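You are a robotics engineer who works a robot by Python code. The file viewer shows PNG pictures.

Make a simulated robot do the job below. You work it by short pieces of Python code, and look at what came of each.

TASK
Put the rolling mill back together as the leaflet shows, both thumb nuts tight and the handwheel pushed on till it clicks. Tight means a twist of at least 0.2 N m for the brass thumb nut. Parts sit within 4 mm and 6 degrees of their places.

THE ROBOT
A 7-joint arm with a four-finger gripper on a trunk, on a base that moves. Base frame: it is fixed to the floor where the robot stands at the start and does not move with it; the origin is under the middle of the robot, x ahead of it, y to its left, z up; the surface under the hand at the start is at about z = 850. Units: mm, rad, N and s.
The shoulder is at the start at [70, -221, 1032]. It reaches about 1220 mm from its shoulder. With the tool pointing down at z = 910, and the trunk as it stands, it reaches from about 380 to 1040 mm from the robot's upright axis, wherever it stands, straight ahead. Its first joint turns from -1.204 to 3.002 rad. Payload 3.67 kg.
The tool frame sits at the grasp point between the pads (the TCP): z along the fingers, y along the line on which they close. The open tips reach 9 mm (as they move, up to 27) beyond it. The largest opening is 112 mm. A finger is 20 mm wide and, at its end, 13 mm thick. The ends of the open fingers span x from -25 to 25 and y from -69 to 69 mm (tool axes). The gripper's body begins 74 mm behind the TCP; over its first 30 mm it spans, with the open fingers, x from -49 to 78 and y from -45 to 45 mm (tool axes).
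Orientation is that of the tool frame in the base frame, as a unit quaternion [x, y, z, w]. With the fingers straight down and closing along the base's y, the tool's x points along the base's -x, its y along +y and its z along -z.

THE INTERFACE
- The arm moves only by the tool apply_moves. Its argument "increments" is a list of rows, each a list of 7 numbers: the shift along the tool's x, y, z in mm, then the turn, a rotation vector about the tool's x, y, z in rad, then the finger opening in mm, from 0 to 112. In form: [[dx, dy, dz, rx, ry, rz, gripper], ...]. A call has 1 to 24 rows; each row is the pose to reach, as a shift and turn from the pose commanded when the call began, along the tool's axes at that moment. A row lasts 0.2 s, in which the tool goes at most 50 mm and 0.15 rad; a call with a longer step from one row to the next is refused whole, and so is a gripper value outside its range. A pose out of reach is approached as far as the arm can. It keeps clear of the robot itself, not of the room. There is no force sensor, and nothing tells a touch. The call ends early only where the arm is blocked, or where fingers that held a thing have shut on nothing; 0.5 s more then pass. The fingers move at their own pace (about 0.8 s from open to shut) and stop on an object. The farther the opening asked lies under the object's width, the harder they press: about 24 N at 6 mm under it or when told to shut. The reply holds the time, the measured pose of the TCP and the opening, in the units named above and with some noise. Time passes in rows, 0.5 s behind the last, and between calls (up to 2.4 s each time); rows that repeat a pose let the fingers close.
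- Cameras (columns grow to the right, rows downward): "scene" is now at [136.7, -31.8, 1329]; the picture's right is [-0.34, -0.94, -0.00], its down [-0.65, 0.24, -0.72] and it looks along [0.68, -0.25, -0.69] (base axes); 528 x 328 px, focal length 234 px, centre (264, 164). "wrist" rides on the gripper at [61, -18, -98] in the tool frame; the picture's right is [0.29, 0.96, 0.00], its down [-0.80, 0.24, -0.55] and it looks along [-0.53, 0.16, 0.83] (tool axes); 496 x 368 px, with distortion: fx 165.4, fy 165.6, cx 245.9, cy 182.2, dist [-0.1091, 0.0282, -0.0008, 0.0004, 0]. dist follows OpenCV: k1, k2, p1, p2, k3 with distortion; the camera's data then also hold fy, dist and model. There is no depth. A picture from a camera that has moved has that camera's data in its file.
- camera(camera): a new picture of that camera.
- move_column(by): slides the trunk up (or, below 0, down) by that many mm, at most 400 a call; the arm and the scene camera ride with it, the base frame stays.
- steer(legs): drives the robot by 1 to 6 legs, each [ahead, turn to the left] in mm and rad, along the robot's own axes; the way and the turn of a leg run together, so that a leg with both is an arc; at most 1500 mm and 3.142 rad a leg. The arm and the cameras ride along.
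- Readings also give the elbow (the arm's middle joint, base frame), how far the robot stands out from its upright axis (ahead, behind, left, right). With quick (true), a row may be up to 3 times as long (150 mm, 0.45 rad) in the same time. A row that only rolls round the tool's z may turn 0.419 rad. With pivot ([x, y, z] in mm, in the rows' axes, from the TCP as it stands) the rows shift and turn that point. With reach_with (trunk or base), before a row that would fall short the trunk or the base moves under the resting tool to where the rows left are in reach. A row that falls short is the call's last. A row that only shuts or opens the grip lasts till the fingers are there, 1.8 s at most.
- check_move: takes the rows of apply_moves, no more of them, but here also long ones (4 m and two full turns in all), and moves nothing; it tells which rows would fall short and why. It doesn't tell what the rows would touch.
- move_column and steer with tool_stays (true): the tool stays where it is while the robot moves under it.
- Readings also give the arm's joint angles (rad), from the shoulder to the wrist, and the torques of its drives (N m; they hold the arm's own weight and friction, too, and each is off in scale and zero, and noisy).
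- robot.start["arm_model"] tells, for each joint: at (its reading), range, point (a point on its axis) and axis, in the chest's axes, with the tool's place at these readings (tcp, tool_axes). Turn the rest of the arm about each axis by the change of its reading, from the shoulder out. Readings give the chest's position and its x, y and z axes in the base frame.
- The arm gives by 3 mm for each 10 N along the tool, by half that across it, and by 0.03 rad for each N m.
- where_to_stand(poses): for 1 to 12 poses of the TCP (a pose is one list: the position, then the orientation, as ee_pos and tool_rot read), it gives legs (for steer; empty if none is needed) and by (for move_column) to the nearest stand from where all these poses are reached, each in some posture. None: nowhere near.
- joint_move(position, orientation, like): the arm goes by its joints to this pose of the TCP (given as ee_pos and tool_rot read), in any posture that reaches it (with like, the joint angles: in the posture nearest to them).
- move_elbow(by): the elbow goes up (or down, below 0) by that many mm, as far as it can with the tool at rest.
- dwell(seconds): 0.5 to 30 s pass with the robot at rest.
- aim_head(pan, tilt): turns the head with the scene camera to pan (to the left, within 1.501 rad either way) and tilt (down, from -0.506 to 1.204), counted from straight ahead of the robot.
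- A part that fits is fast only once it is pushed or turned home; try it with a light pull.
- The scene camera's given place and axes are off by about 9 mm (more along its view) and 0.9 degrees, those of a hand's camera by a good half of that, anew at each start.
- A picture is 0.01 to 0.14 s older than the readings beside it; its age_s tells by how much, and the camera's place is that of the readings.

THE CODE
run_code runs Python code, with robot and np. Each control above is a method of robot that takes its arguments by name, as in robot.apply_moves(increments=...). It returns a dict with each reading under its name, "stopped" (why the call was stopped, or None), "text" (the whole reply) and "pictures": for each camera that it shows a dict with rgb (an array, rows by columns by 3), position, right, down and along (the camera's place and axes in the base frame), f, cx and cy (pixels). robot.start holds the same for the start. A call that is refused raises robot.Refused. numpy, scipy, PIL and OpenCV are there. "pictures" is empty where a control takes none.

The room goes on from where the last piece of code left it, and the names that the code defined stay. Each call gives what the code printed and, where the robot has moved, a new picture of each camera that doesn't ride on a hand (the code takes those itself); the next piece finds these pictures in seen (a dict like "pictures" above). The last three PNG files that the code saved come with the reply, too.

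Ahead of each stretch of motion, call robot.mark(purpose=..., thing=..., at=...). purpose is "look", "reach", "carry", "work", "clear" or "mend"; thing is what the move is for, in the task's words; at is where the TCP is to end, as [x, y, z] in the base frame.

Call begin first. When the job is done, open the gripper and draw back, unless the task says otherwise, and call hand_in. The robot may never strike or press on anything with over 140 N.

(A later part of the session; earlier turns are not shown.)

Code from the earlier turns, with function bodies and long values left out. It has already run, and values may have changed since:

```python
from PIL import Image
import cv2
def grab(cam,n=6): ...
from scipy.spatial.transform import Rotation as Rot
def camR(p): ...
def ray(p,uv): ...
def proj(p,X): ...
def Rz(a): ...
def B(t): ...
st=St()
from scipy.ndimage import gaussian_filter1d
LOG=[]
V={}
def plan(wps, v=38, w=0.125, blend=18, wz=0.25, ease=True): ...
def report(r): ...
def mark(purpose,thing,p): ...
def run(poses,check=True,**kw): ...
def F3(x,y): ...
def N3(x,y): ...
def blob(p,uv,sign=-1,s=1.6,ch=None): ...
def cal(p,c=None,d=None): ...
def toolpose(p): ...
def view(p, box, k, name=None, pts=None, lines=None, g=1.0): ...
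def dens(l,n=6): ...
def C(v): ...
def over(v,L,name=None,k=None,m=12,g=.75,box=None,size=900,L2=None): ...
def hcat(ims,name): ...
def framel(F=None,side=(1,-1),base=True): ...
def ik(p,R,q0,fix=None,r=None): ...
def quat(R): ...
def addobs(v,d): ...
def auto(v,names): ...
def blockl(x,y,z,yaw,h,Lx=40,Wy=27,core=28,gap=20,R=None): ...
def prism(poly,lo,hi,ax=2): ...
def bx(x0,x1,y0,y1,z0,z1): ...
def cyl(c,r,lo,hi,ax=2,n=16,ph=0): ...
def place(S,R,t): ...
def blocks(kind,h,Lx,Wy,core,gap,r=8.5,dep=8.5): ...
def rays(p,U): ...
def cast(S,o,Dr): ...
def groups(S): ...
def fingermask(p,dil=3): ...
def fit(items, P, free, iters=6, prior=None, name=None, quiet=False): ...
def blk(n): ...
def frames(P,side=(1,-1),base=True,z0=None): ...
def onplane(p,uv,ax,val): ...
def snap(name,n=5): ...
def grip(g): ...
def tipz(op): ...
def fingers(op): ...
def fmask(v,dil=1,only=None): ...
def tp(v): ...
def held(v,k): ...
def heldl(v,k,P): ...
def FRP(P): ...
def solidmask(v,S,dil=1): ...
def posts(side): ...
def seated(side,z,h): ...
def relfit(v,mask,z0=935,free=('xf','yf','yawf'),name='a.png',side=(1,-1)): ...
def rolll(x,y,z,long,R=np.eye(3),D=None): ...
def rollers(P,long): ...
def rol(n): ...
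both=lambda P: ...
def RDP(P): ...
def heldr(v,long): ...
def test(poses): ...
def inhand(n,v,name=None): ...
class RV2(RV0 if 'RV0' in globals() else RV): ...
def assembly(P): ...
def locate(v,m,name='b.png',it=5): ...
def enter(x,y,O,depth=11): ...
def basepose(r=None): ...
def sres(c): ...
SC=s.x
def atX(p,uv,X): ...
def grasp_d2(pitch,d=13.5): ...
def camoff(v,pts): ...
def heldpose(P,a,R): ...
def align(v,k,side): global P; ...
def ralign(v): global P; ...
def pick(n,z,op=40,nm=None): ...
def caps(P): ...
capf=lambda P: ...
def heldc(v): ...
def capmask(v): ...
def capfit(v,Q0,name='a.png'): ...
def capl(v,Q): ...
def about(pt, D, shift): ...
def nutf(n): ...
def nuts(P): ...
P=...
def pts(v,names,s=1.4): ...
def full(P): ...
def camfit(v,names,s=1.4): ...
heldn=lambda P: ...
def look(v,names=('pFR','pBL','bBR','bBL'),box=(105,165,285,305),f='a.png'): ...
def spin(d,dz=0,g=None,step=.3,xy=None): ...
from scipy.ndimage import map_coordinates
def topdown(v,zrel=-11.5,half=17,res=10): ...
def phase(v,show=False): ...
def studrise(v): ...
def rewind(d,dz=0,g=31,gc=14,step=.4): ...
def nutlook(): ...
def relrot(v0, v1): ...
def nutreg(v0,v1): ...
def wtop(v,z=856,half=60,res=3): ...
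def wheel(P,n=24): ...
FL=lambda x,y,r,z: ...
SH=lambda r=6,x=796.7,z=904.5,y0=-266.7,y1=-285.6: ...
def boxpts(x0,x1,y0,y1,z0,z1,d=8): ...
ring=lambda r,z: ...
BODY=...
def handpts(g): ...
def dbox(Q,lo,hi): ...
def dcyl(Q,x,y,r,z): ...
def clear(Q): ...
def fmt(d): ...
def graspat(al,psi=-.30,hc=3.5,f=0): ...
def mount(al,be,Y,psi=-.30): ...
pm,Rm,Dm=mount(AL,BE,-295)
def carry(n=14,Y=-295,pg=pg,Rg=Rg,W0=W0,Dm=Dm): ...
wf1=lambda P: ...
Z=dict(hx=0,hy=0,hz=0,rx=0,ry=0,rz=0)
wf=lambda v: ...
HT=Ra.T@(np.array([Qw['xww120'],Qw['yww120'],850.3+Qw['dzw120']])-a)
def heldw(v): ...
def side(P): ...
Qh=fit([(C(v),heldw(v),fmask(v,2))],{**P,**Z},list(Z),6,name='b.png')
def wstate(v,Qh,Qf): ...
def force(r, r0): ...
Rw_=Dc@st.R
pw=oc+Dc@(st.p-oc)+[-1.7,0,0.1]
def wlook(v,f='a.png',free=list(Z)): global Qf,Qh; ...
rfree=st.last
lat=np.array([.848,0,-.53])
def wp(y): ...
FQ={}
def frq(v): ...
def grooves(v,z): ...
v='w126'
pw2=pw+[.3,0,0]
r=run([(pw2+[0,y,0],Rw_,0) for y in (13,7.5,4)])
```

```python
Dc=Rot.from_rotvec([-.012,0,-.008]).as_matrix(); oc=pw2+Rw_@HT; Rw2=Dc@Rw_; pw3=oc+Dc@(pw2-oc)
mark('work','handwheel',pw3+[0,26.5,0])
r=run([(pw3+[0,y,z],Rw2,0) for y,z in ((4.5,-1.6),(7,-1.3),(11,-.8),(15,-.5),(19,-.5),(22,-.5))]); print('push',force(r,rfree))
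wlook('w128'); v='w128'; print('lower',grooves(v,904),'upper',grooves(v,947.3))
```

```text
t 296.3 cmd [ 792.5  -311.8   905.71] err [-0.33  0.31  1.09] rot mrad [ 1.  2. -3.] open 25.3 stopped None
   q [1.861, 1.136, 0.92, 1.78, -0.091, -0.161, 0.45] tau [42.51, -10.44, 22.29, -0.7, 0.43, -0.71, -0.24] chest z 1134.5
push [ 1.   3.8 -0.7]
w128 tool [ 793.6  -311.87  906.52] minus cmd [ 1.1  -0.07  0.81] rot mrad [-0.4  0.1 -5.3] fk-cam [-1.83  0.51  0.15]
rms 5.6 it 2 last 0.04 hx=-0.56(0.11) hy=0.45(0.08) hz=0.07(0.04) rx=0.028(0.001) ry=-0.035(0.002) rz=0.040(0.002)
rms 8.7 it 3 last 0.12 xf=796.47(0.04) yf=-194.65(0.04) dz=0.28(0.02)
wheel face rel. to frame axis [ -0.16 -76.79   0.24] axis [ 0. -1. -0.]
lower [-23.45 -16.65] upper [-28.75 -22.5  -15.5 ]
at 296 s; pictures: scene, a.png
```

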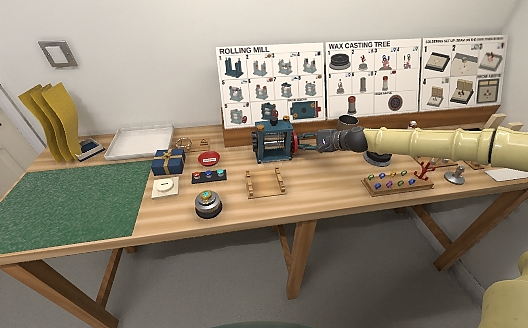

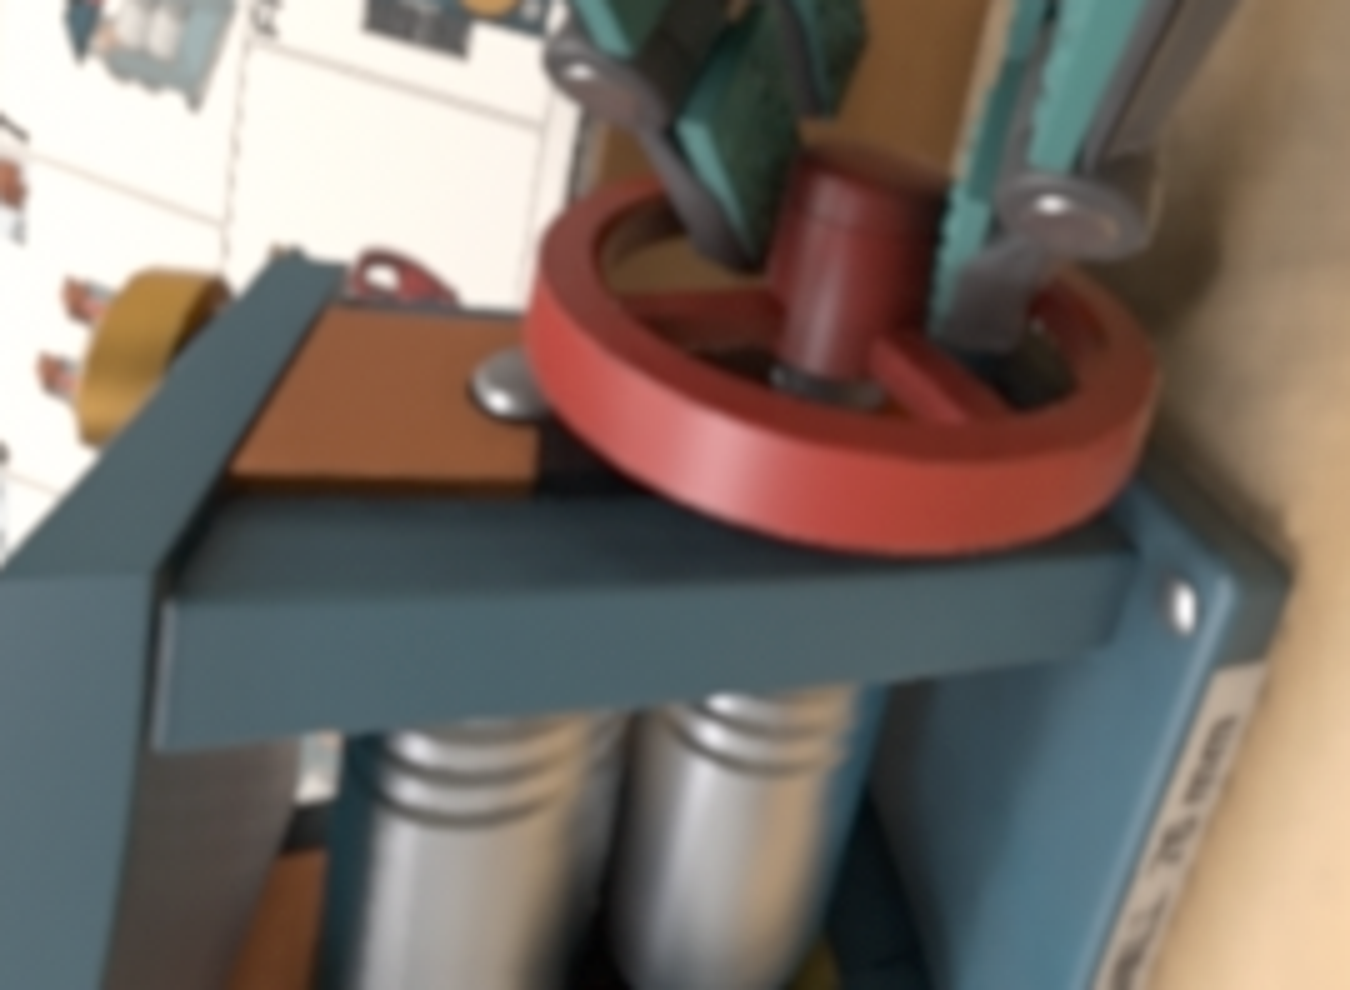

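```python
pz=pw3+[0,0,-.5]
r=run([(pz+[0,y,0]+lat*.15*max(0,y-27),Rw2,0) for y in (26,31,36,40,42)]); print('push',force(r,rfree))
wlook('w129'); v='w129'; print('lower',grooves(v,904),'upper',grooves(v,947.3))
```

```text
t 297.6 cmd [ 794.41 -291.8   904.52] err [ -0.8  -11.93   1.48] rot mrad [ 6.  0. -5.] open 25.3 stopped None
   q [1.868, 1.107, 0.911, 1.796, -0.084, -0.122, 0.456] tau [38.9, -19.76, 25.28, 4.57, 0.42, -1.42, -0.27] chest z 1135.6
push [ 8.1 18.5 -5.4]
w129 tool [ 794.16 -304.    904.51] minus cmd [ -0.25 -12.2   -0.01] rot mrad [ 3.9 -0.  -3.3] fk-cam [-1.13  1.13  0.2 ]
rms 6.0 it 4 last 0.79 hx=-1.35(0.11) hy=-1.30(0.08) hz=0.36(0.05) rx=0.023(0.002) ry=-0.038(0.002) rz=0.054(0.002)
rms 9.9 it 2 last 0.14 xf=796.83(0.04) yf=-194.19(0.04) dz=-0.09(0.02)
wheel face rel. to frame axis [ -0.83 -71.12  -0.94] axis [ 0.02 -1.   -0.  ]
lower [-27.05 -20.15 -13.2 ] upper [-28.65 -22.1  -15.15]
at 298 s; pictures: scene, a.png
```

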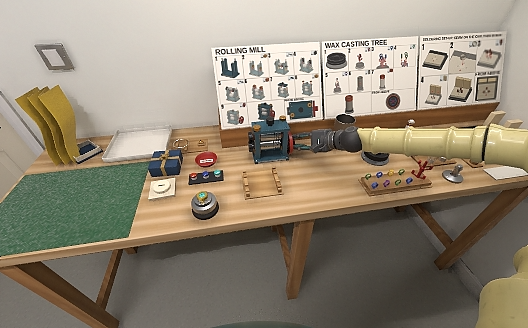

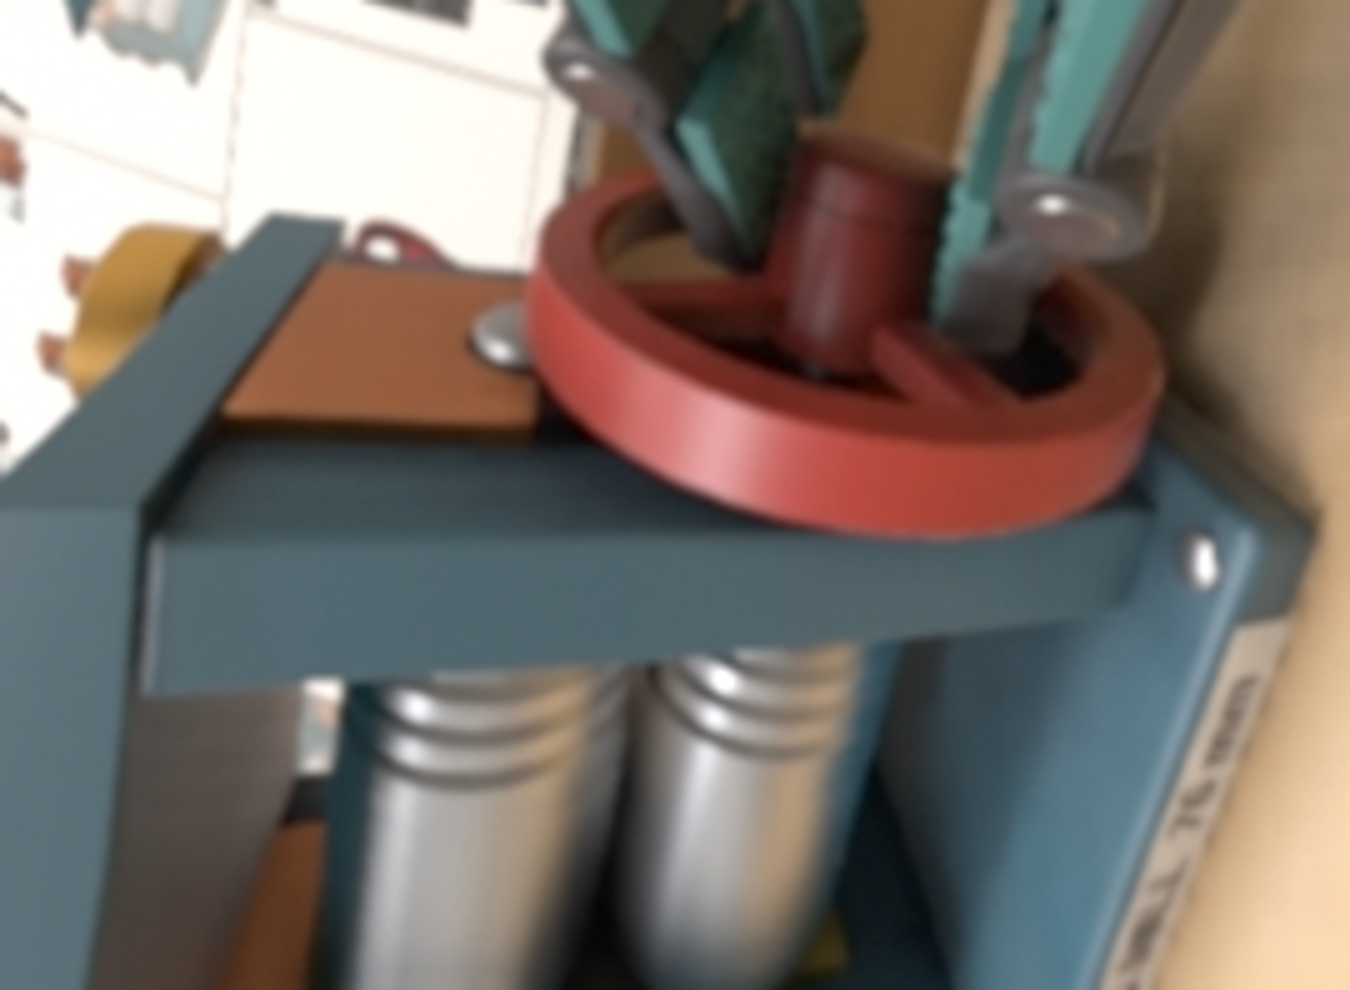

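```python
for p,R,g,r in LOG[-9:]:
    print(r['clock'],r['robot x, y, heading'],r['chest position'],r['chest axes'][0],r['chest axes'][2],r['head pan, tilt'])
```

```text
289.0 [-56.0, 11.9, -0.328] [-55.9, 14.3, 1134.3] [0.9464, -0.3231, -0.0005] [0.0002, -0.0011, 1.0] [-0.201, 0.702]
290.3 [-56.0, 11.9, -0.33] [-55.7, 14.3, 1134.2] [0.9464, -0.3231, -0.0007] [0.0004, -0.0011, 1.0] [-0.201, 0.702]
291.5 [-56.0, 11.9, -0.33] [-56.1, 14.0, 1134.3] [0.9462, -0.3235, -0.0004] [0.0, -0.0014, 1.0] [-0.201, 0.702]
292.1 [-56.0, 11.9, -0.33] [-56.5, 13.0, 1134.6] [0.9461, -0.3238, -0.0003] [-0.0006, -0.0026, 1.0] [-0.201, 0.702]
293.1 [-56.0, 11.9, -0.328] [-56.2, 14.5, 1134.5] [0.9467, -0.3222, -0.0011] [0.0009, -0.0007, 1.0] [-0.201, 0.702]
293.8 [-56.0, 11.9, -0.33] [-56.7, 14.1, 1134.6] [0.9462, -0.3237, -0.0009] [0.0006, -0.0011, 1.0] [-0.201, 0.702]
294.8 [-56.0, 11.9, -0.328] [-56.9, 13.8, 1134.6] [0.9464, -0.3231, -0.0004] [0.0001, -0.001, 1.0] [-0.201, 0.702]
296.3 [-56.0, 11.9, -0.33] [-56.6, 13.5, 1134.5] [0.9463, -0.3232, -0.0008] [0.0004, -0.0013, 1.0] [-0.201, 0.702]
297.6 [-56.1, 11.9, -0.33] [-61.7, -0.5, 1135.6] [0.946, -0.3241, -0.0001] [-0.0048, -0.0142, 0.9999] [-0.201, 0.702]
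at 298 s; pictures: none, as the robot has not moved
```

```python
r=run([(pz+[0,y,0]+lat*.15*max(0,y-27),Rw2,0) for y in (39,35.5,32,29.5)]); print('push',force(r,rfree)); print(r['robot x, y, heading'],r['chest position'],r['chest axes'][2])
wlook('w130'); v='w130'; print('lower',grooves(v,904),'upper',grooves(v,947.3))
```

```text
t 298.6 cmd [ 792.82 -304.3   905.52] err [0.15 0.56 0.18] rot mrad [-6.  5. -8.] open 25.3 stopped None
   q [1.888, 1.11, 0.89, 1.799, -0.089, -0.122, 0.463] tau [44.91, -16.9, 25.67, 3.64, 0.43, -1.98, -0.33] chest z 1135.4
push [ 1.9 12.9  1.4]
[-56.0, 11.8, -0.328] [-59.5, 2.1, 1135.4] [-0.0025, -0.0107, 0.9999]
w130 tool [ 793.28 -304.91  906.39] minus cmd [ 0.46 -0.61  0.87] rot mrad [-5.8  2.3 -7.8] fk-cam [-0.26  0.84 -0.1 ]
rms 5.7 it 4 last 0.15 hx=-1.45(0.11) hy=-1.44(0.07) hz=0.54(0.04) rx=0.031(0.001) ry=-0.039(0.002) rz=0.058(0.002)
rms 10.2 it 3 last 0.18 xf=796.37(0.04) yf=-195.14(0.04) dz=0.47(0.02)
wheel face rel. to frame axis [ -1.18 -71.26   0.16] axis [ 0.01 -1.    0.  ]
lower [-26.4 -19.5 -12.6] upper [-28.6  -22.05 -14.95]
at 299 s; pictures: scene, a.png
```

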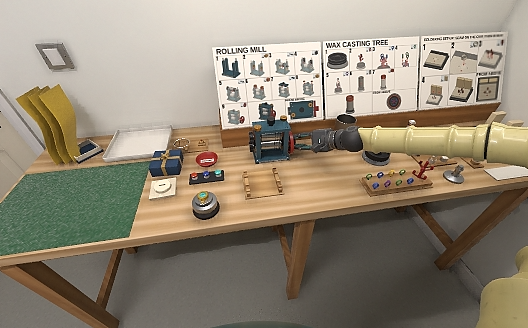

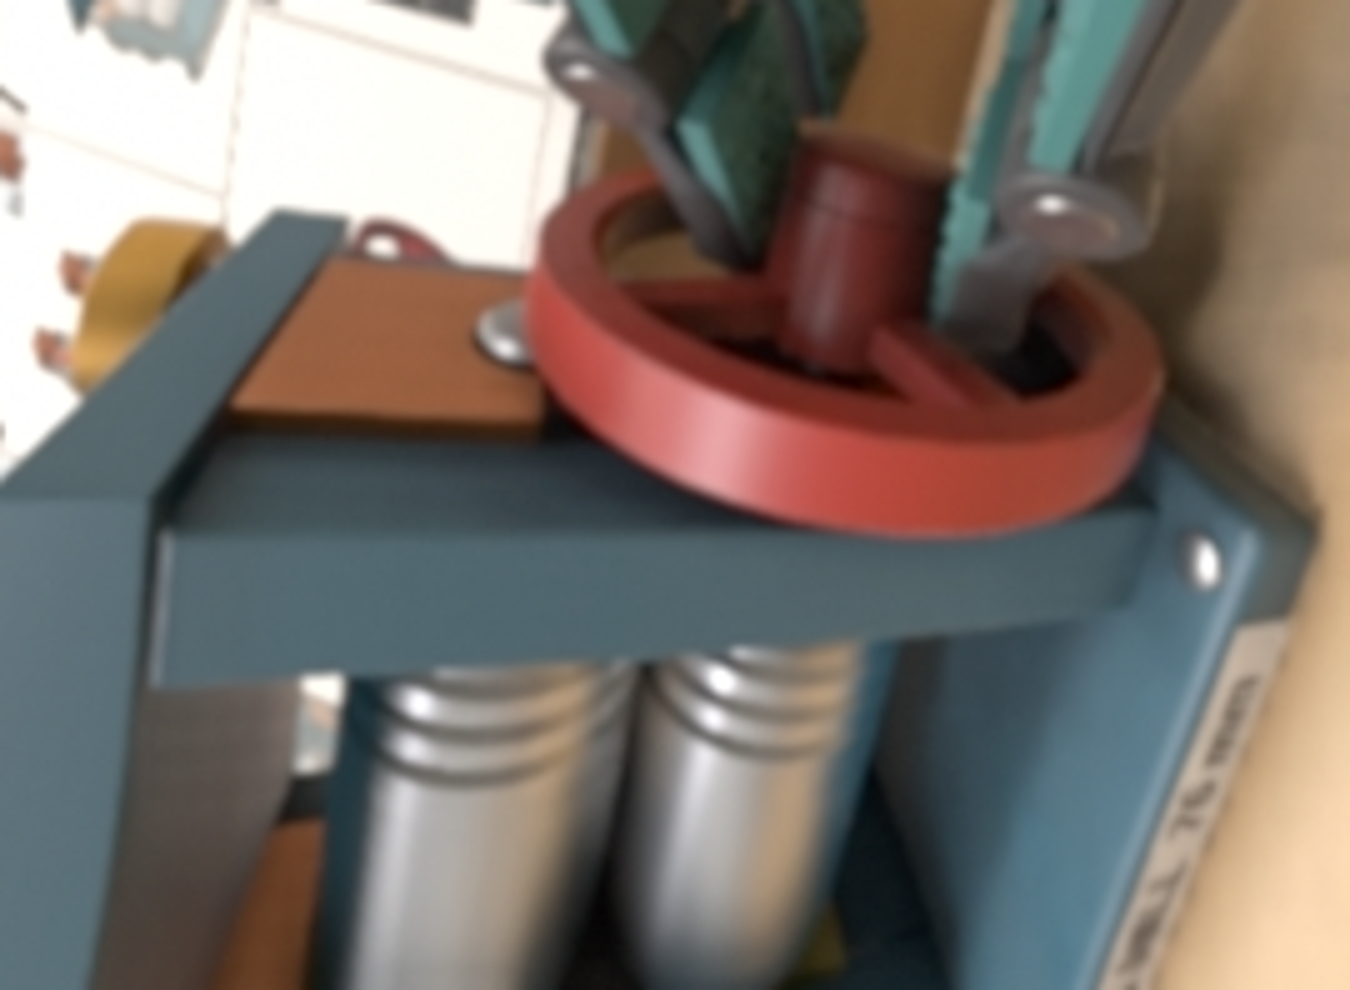

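```python
r=run([(pz+[0,y,0],Rw2,0) for y in (28.3,27.5,27.2,27)]); print('push',force(r,rfree)); print(r['robot x, y, heading'],r['chest position'],r['chest axes'][2])
for i in range(4):
    if abs(r['chest axes'][2][1])<.003: break
    r=robot.dwell(seconds=.5); report(r); print('push',force(r,rfree),r['chest position'],r['chest axes'][2])
wlook('w131'); v='w131'; print('lower',grooves(v,904),'upper',grooves(v,947.3))
```

```text
t 299.5 cmd [ 792.5  -306.8   905.71] err [ 1.22  2.47 -0.51] rot mrad [ 2.  1. -4.] open 25.3 stopped None
   q [1.852, 1.129, 0.929, 1.784, -0.082, -0.147, 0.445] tau [41.92, -7.28, 21.13, -3.3, 0.26, -0.07, -0.29] chest z 1133.5
push [ 0.7 -0.9 -1.3]
[-56.0, 11.9, -0.328] [-55.6, 14.6, 1133.5] [0.0004, -0.0008, 1.0]
w131 tool [ 792.97 -304.32  905.55] minus cmd [ 0.47  2.49 -0.17] rot mrad [ 0.5  1.  -4.8] fk-cam [ 0.78  1.68 -0.14]
rms 5.4 it 4 last 0.09 hx=-1.14(0.10) hy=-1.23(0.07) hz=0.46(0.04) rx=0.035(0.001) ry=-0.038(0.002) rz=0.056(0.002)
rms 10.0 it 3 last 0.44 xf=795.77(0.04) yf=-194.58(0.04) dz=0.55(0.02)
wheel face rel. to frame axis [ -0.7  -70.98  -0.59] axis [ 0.02 -1.   -0.01]
lower [-26.8  -19.95 -13.  ] upper [-28.4  -21.85 -14.9 ]
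at 300 s; pictures: scene, a.png
```

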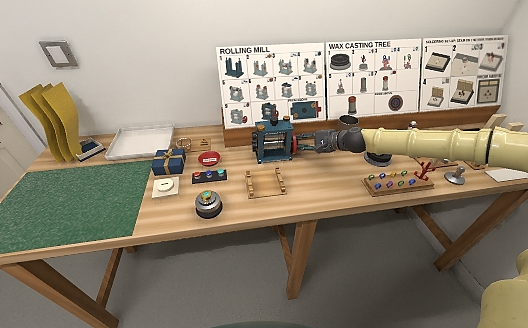

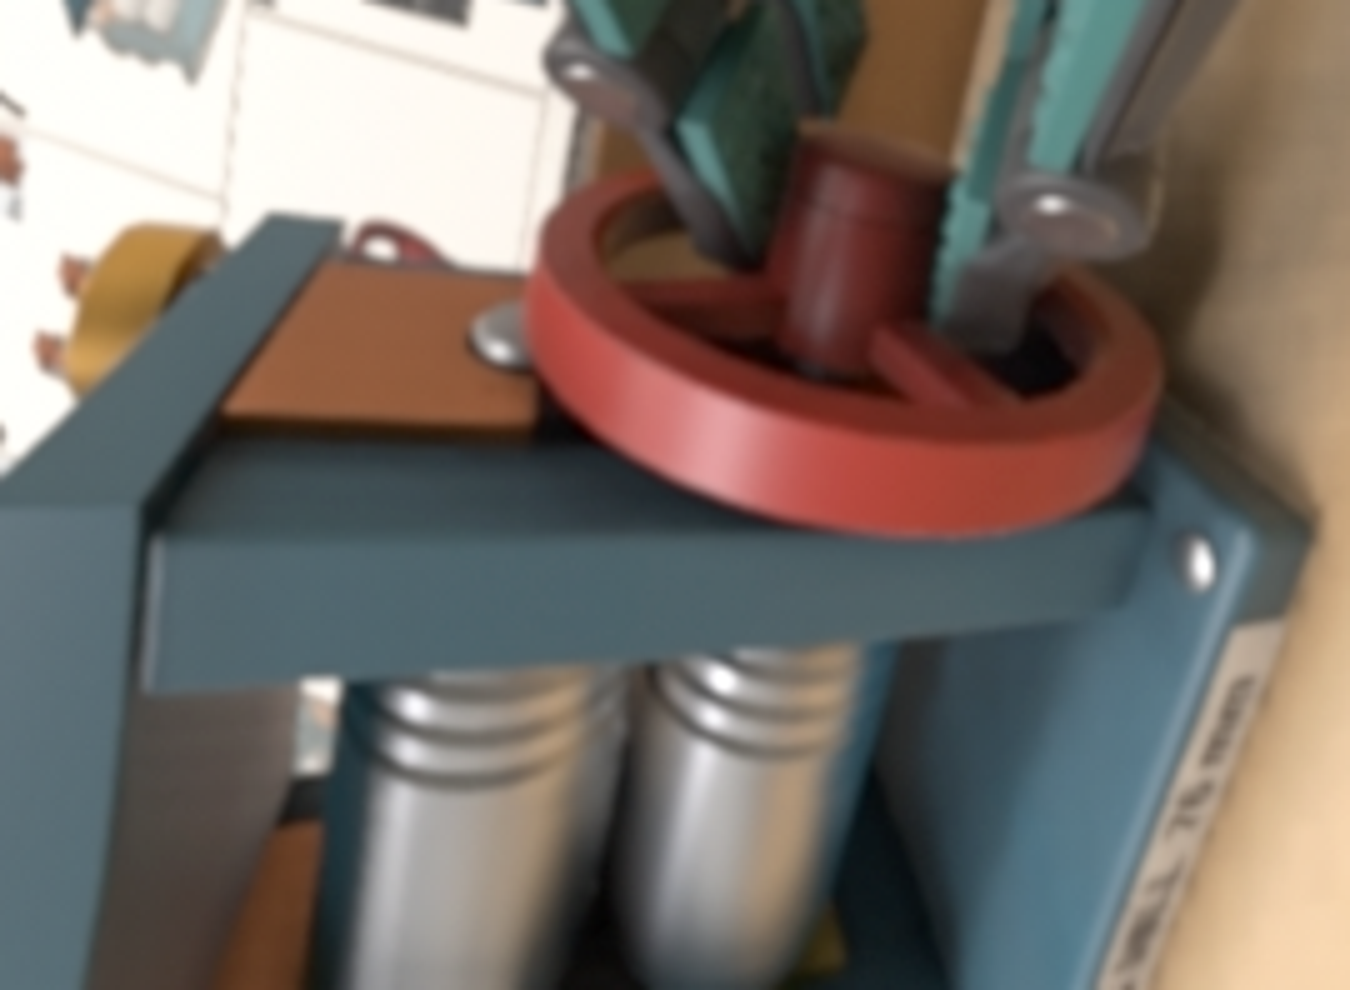

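```python
r=run([(pz+[0,y,0],Rw2,0) for y in (25.5,24.2)]); print('push',force(r,rfree))
wlook('w132'); v='w132'; print('lower',grooves(v,904),'upper',grooves(v,947.3))
```

```text
t 300.2 cmd [ 792.5  -309.6   905.71] err [ 1.66  2.88 -0.41] rot mrad [ 0.  3. -6.] open 25.3 stopped None
   q [1.857, 1.131, 0.923, 1.784, -0.084, -0.15, 0.445] tau [43.61, -8.24, 22.39, -2.28, 0.07, -0.54, -0.3] chest z 1133.4
push [-0.5  0.2  0.7]
w132 tool [ 792.89 -306.04  905.78] minus cmd [0.39 3.56 0.07] rot mrad [ 0.7 -0.3 -5.5] fk-cam [-0.05  0.45 -0.9 ]
rms 5.5 it 2 last 0.06 hx=-1.01(0.11) hy=-1.18(0.07) hz=0.39(0.04) rx=0.036(0.001) ry=-0.037(0.002) rz=0.054(0.002)
rms 10.2 it 3 last 0.98 xf=795.99(0.05) yf=-193.66(0.04) dz=0.51(0.02)
wheel face rel. to frame axis [ -0.83 -73.58  -0.36] axis [ 0.01 -1.   -0.01]
lower [-28.75 -22.15 -15.25] upper [-28.05 -21.55 -14.6 ]
at 300 s; pictures: scene, a.png
```

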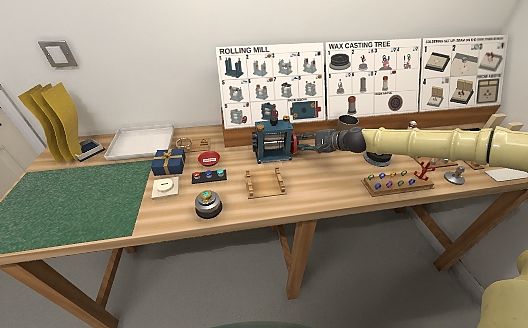

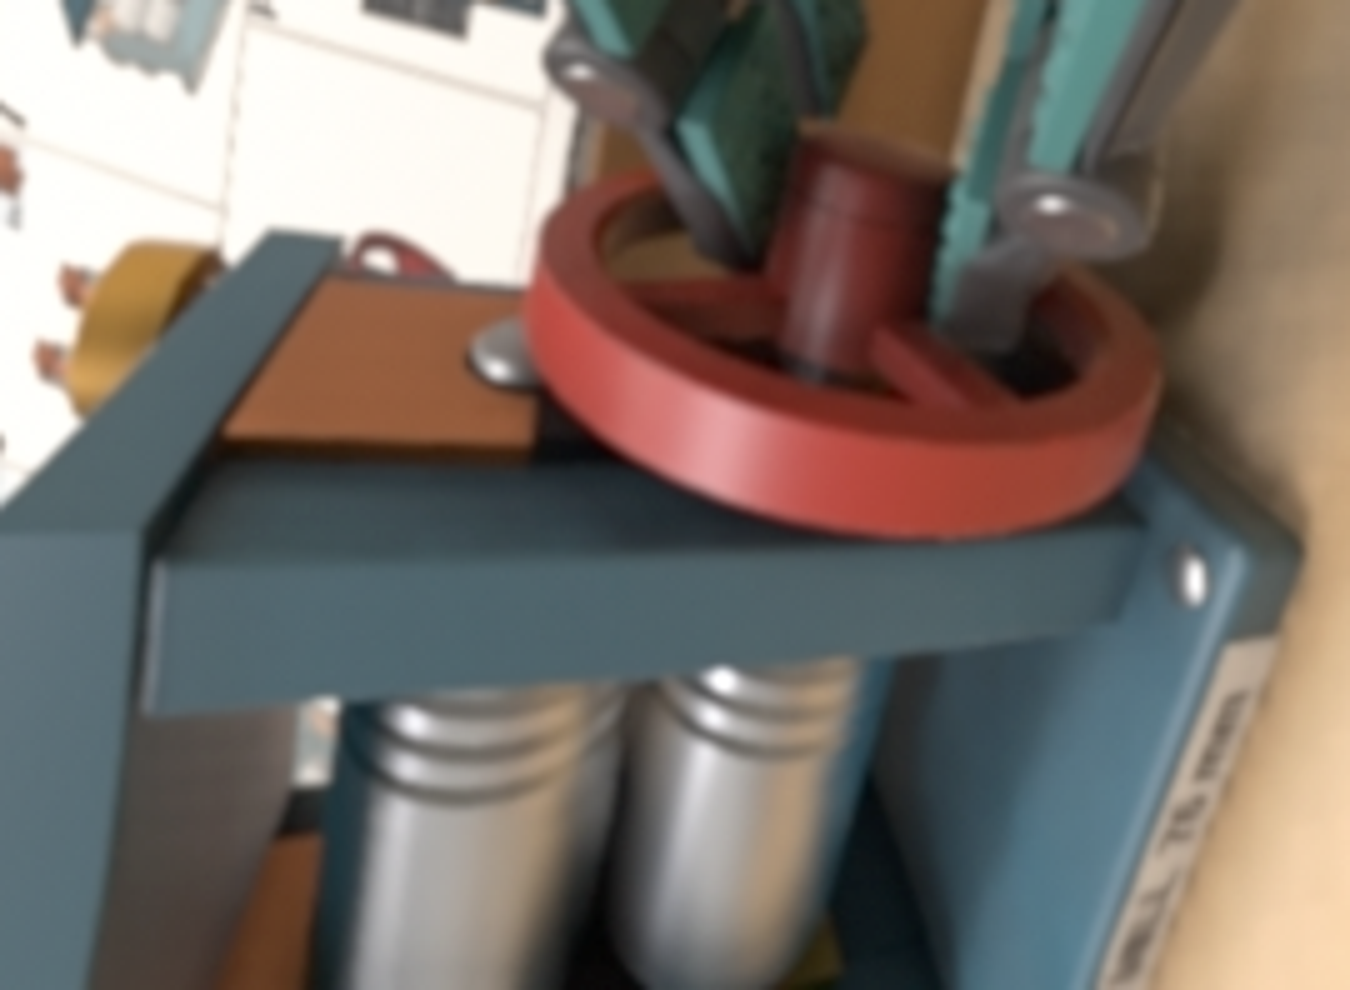

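```python
WF={'w122':-82.15,'w126':-80.91,'w128':-76.79,'w125':-75.41,'w132':-73.58}
ims=[]
for v,yf_ in WF.items():
    Q=frq(v); c=C(v); dy=np.arange(-6,14,.05); th=np.radians(np.arange(-40,100,.5)); A,Dy=np.meshgrid(th,dy)
    X=np.c_[Q['xf']-.5-9*np.cos(A.ravel()),Q['yf']+yf_+Dy.ravel(),904+Q['dz']+9*np.sin(A.ravel())]; U=proj(c,B(X))
    im=np.stack([map_coordinates(V[v]['rgb'][...,k].astype(float),[U[:,1],U[:,0]],order=3) for k in range(3)],1).reshape(A.shape+(3,))
    im=np.ascontiguousarray(np.clip(im*2.2,0,255).astype(np.uint8))
    for t in range(0,14,2): yy=int((t+6)*20); cv2.line(im,(0,yy),(12,yy),(0,255,0),1); cv2.putText(im,str(t),(14,yy+4),0,.4,(0,255,0),1)
    cv2.putText(im,v,(100,18),0,.6,(255,255,255),2); ims.append(im)
hcat(ims,'a.png')
# leaflet top view, rectified from the base bolts
def leaf(v,uv):
    c=C(v); U=[blob(V[v],blob(V[v],F3(*u),1,1.5),1,1.5) for u in uv]; r=np.array([ray(c,u)@camR(c) for u in U]); r=r[:,:2]/r[:,2:]
    M=np.array([(-60.2,-41.8),(60.2,-41.8),(60.2,41.8),(-60.2,41.8)],np.float32); Hh=cv2.getPerspectiveTransform(M,r.astype(np.float32))
    gx,gy=np.meshgrid(np.arange(-95,115,1/6),np.arange(-55,55,1/6)); q=np.c_[gx.ravel(),gy.ravel(),np.ones(gx.size)]@Hh.T; q/=q[:,2:]
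    U=proj(c,q@camR(c).T*100+c['position'])
    im=np.stack([map_coordinates(V[v]['rgb'][...,k].astype(float),[U[:,1],U[:,0]],order=3) for k in range(3)],1).reshape(gx.shape+(3,)); im=np.ascontiguousarray(im.clip(0,255).astype(np.uint8))
    for t in (-81.3,-67,67,72.8,82.7,100.3): xx=int((t+95)*6); cv2.line(im,(xx,0),(xx,200),(0,255,0),1); cv2.line(im,(xx,300),(xx,330),(0,255,0),1)
    for sx in (1,-1):
        for sy in (1,-1): cv2.circle(im,(int((sx*52.9+95)*6),int((sy*24.1+55)*6)),3,(255,0,255),-1)
    return im
Image.fromarray(leaf('w85',[(1164,347),(1368,369),(1290,499),(1118,479)])).save('b.png')
```

```text
at 300 s; pictures: a.png, b.png
```

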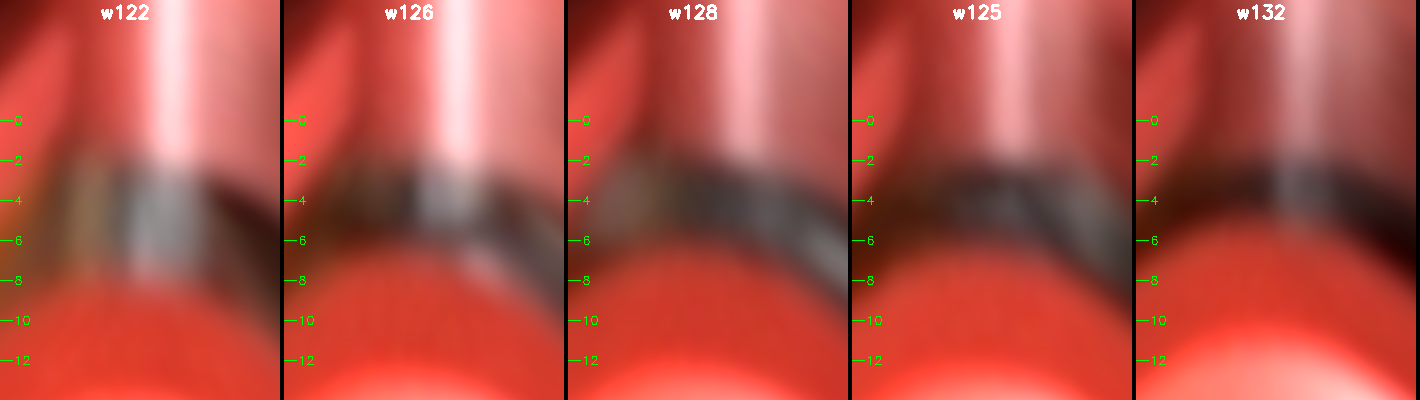

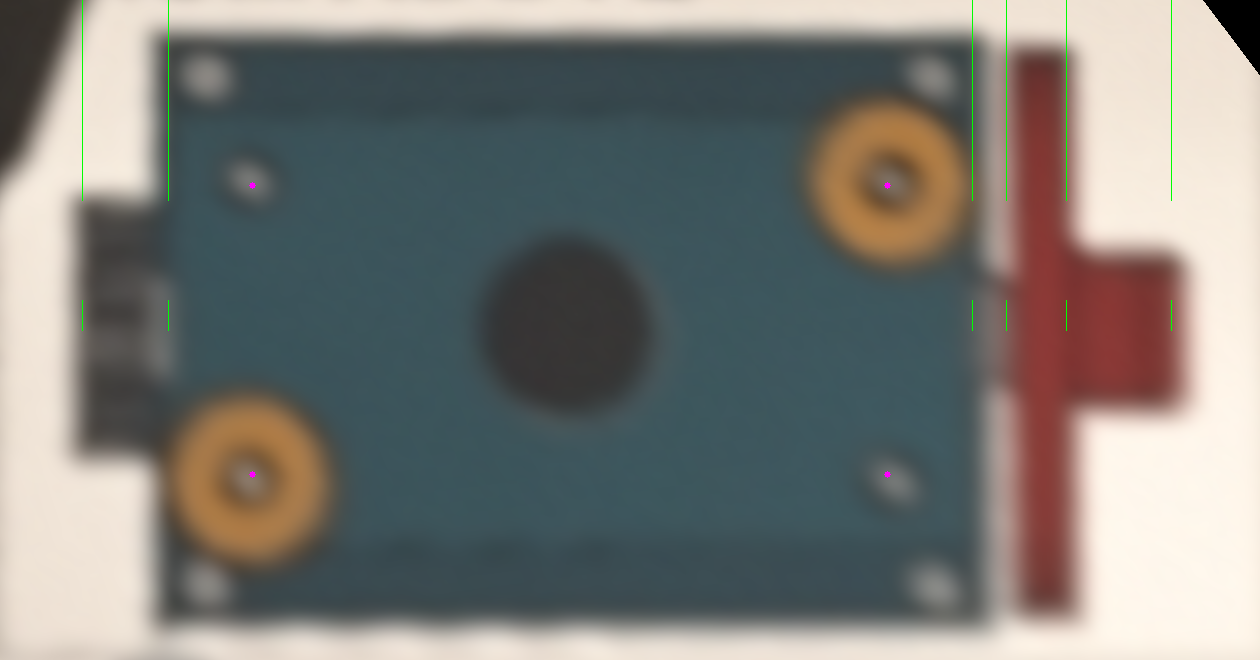

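```python
p0=st.p.copy(); R0c=st.R.copy(); g0=st.g; st.g=35
pe=np.array([700.,-352,985])
rows=[(p0,R0c,35)]+plan([(p0-18*R0c[:,2],R0c,35),(p0-42*R0c[:,2]+[-6,3,4],R0c,35),(pe,R0c,70)],v=30,blend=8); st.g=g0
for p,R,g in rows:
    F=handpts(g)@R.T+p; print(p.round(0),g,fmt(clear(BODY@R.T+p)),'| finger max Y %.0f'%F[:,1].max())
assert min(clear(BODY@R.T+p)['flask'] for p,R,g in rows)>15
mark('clear','handwheel',pe)
run(rows)
snap('w133',8); v='w133'; view(V[v],(0,0,496,368),3,'a.png',g=.85)
s,_=grab('scene',8); Image.fromarray(cv2.resize(np.clip(s['rgb'],0,255).astype(np.uint8)[30:250],None,fx=3,fy=3,interpolation=cv2.INTER_CUBIC)).save('b.png')
```

```text
[ 793. -310.  906.] 35 flask 37 frame 50 shaft 86 board 77 sprue 75 table 30 | finger max Y -275
[ 784. -318.  911.] 35 flask 37 frame 62 shaft 99 board 87 sprue 76 table 36 | finger max Y -284
[ 765. -331.  923.] 35 flask 42 frame 86 shaft 125 board 109 sprue 84 table 48 | finger max Y -297
[ 746. -338.  940.] 70 flask 57 frame 107 shaft 148 board 133 sprue 93 table 65 | finger max Y -306
[ 728. -344.  958.] 70 flask 73 frame 129 shaft 171 board 158 sprue 104 table 83 | finger max Y -312
[ 709. -349.  976.] 70 flask 91 frame 151 shaft 193 board 183 sprue 117 table 101 | finger max Y -317
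[ 700. -352.  985.] 70 flask 101 frame 162 shaft 205 board 196 sprue 123 table 110 | finger max Y -320
t 302.4 cmd [ 700. -352.  985.] err [-0.11  1.08  1.8 ] rot mrad [ 3. -0. -3.] open 70.2 stopped None
   q [2.412, 1.279, 0.464, 1.988, -0.29, -0.202, 0.691] tau [26.6, -25.94, 17.8, -3.62, 0.02, -0.18, -0.54] chest z 1133.5
w133 tool [ 700.34 -350.8   986.17] minus cmd [0.34 1.2  1.17] rot mrad [ 4.6  0.5 -0.7] fk-cam [-0.3   0.22 -0.77]
at 302 s; pictures: scene, a.png, b.png
```

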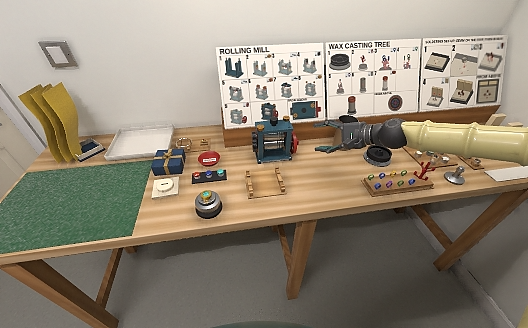

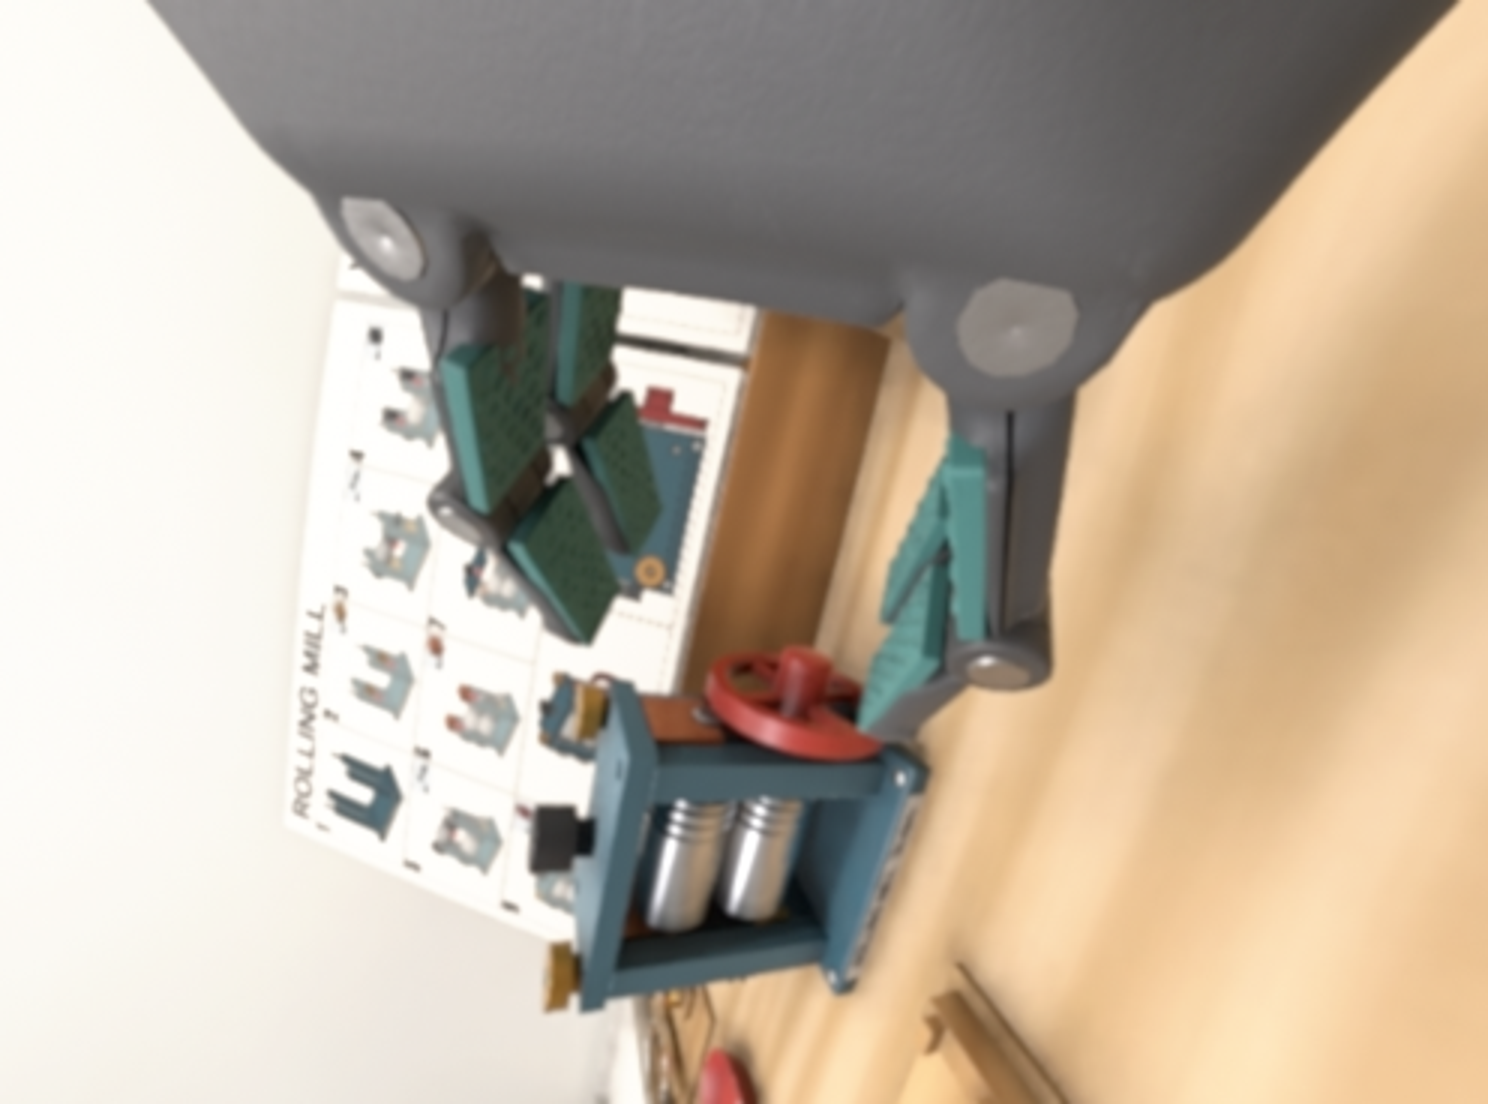

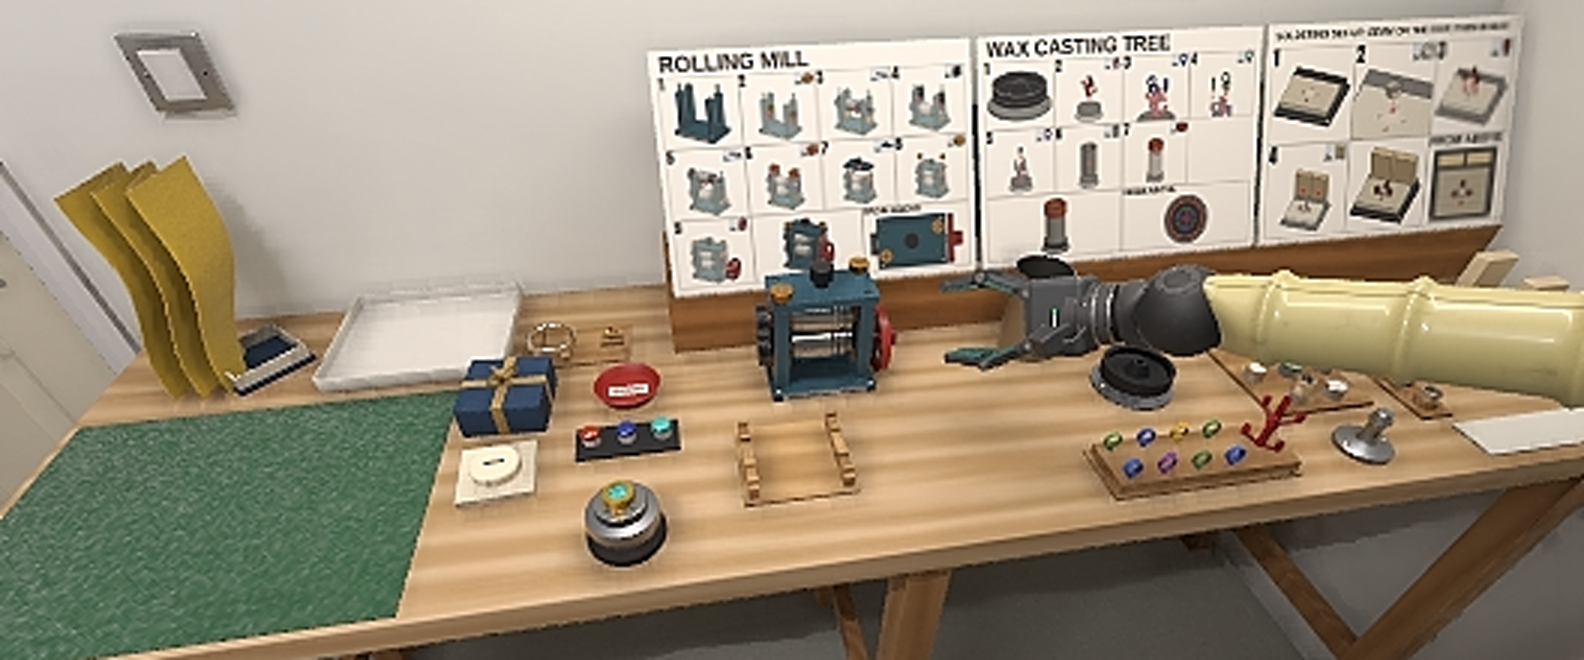

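```python
v='w133'
a,R=toolpose(V['w132']); Rwf=Rot.from_rotvec([0,Qh['ry'],0]).as_matrix()@Dm@Rz(P['yaww'])
def fin(P):
    S=side(P); o=np.array([P['xf'],P['yf'],P['dz']])
    S+=place([cyl((-24.1,52.9),13,996+P['n1z'],1006.3+P['n1z'],2,12),cyl((0,0),15,999.3,1019.3,2,16)],np.eye(3),o)
    return S+place(wheel(P,32),Rot.from_rotvec([P['rx'],P['ry'],P['rz']]).as_matrix()@Rwf,o+[0,P['hy'],904+P['hz']])
Qe=fit([(C(v),fin,fmask(v,3))],{**P,**Z,'hy':-73.5,'n1z':0},['xf','yf','dz','hy','hz','rx','ry','rz','n1z'],6,name='a.png')
FQ[v]=Qe; print('lower',grooves(v,904),'upper',grooves(v,947.3))
Image.fromarray(np.rot90(view(V[v],(165,205,320,345),8,g=.75),-1)).save('b.png')
sc=cal(s,SC); x0,y0=320,100; k=12
im=np.ascontiguousarray(cv2.resize(np.clip(s['rgb'],0,255).astype(np.uint8)[y0:y0+60,x0:x0+60],None,fx=k,fy=k,interpolation=cv2.INTER_CUBIC))
for u in proj(sc,B(np.vstack(FL(807,-499,36,976)))): cv2.circle(im,(int((u[0]-x0+.5)*k),int((u[1]-y0+.5)*k)),2,(255,0,255),-1)
Image.fromarray(im).save('c.png')
```

```text
rms 9.5 it 5 last 0.78 xf=797.81(0.12) yf=-192.61(0.12) dz=-1.44(0.06) hy=-74.46(0.19) hz=-1.01(0.31) rx=-0.002(0.006) ry=0.077(0.010) rz=-0.017(0.005) n1z=0.34(0.13)
lower [-29.6  -22.45 -15.4 ] upper [-34.55 -28.5  -21.45 -14.3 ]
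at 302 s; pictures: a.png, b.png, c.png
```

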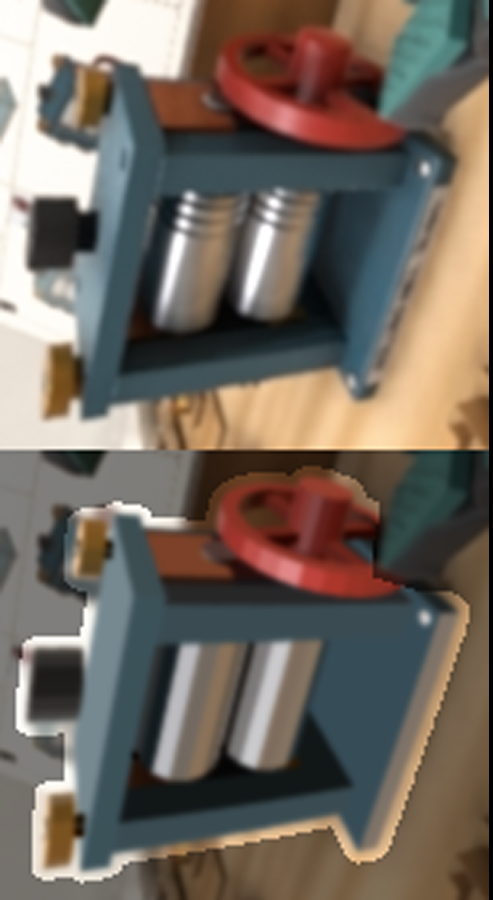

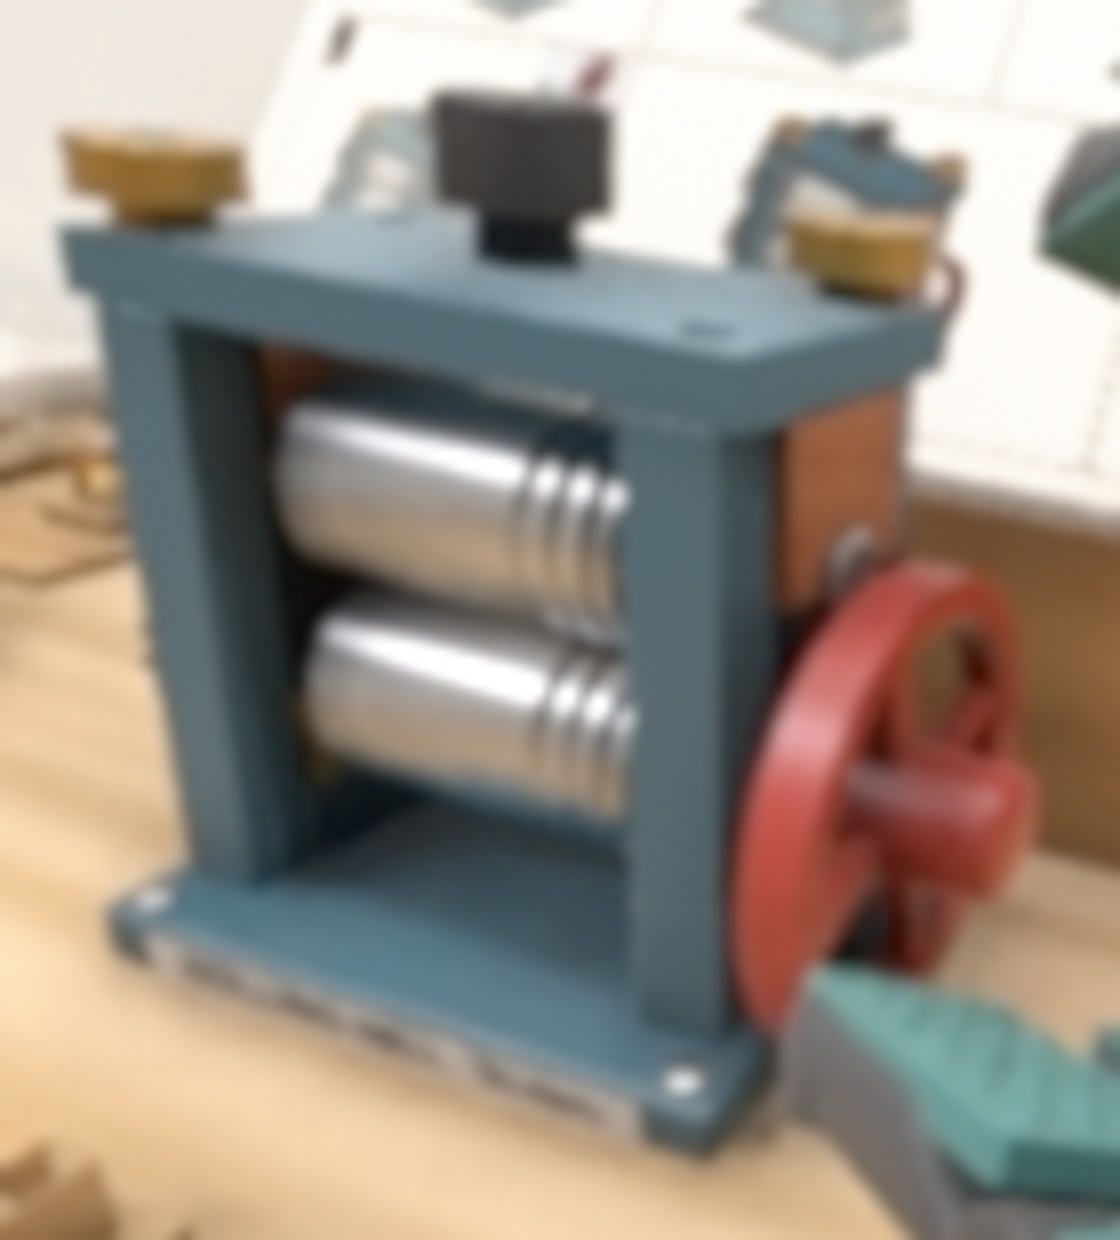

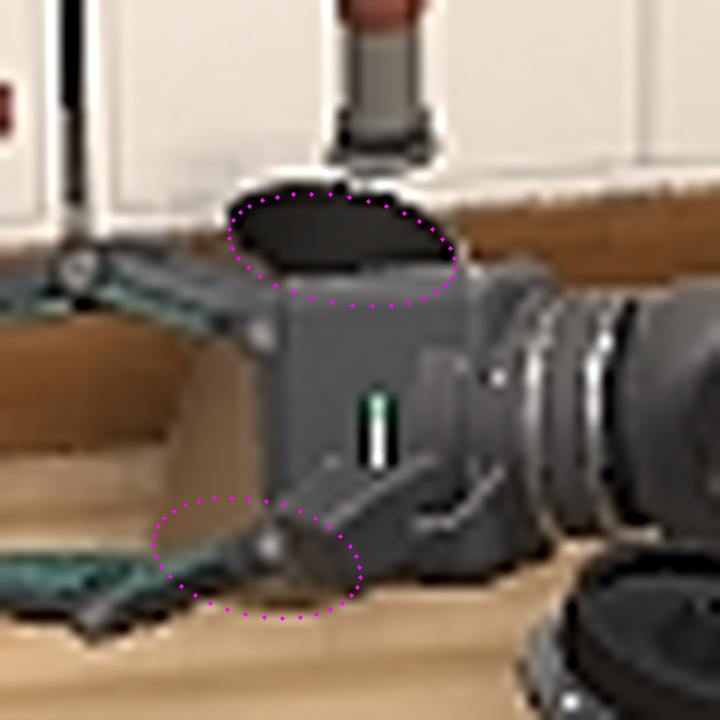

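Request:
hand_in()

```text
Handed in.
```

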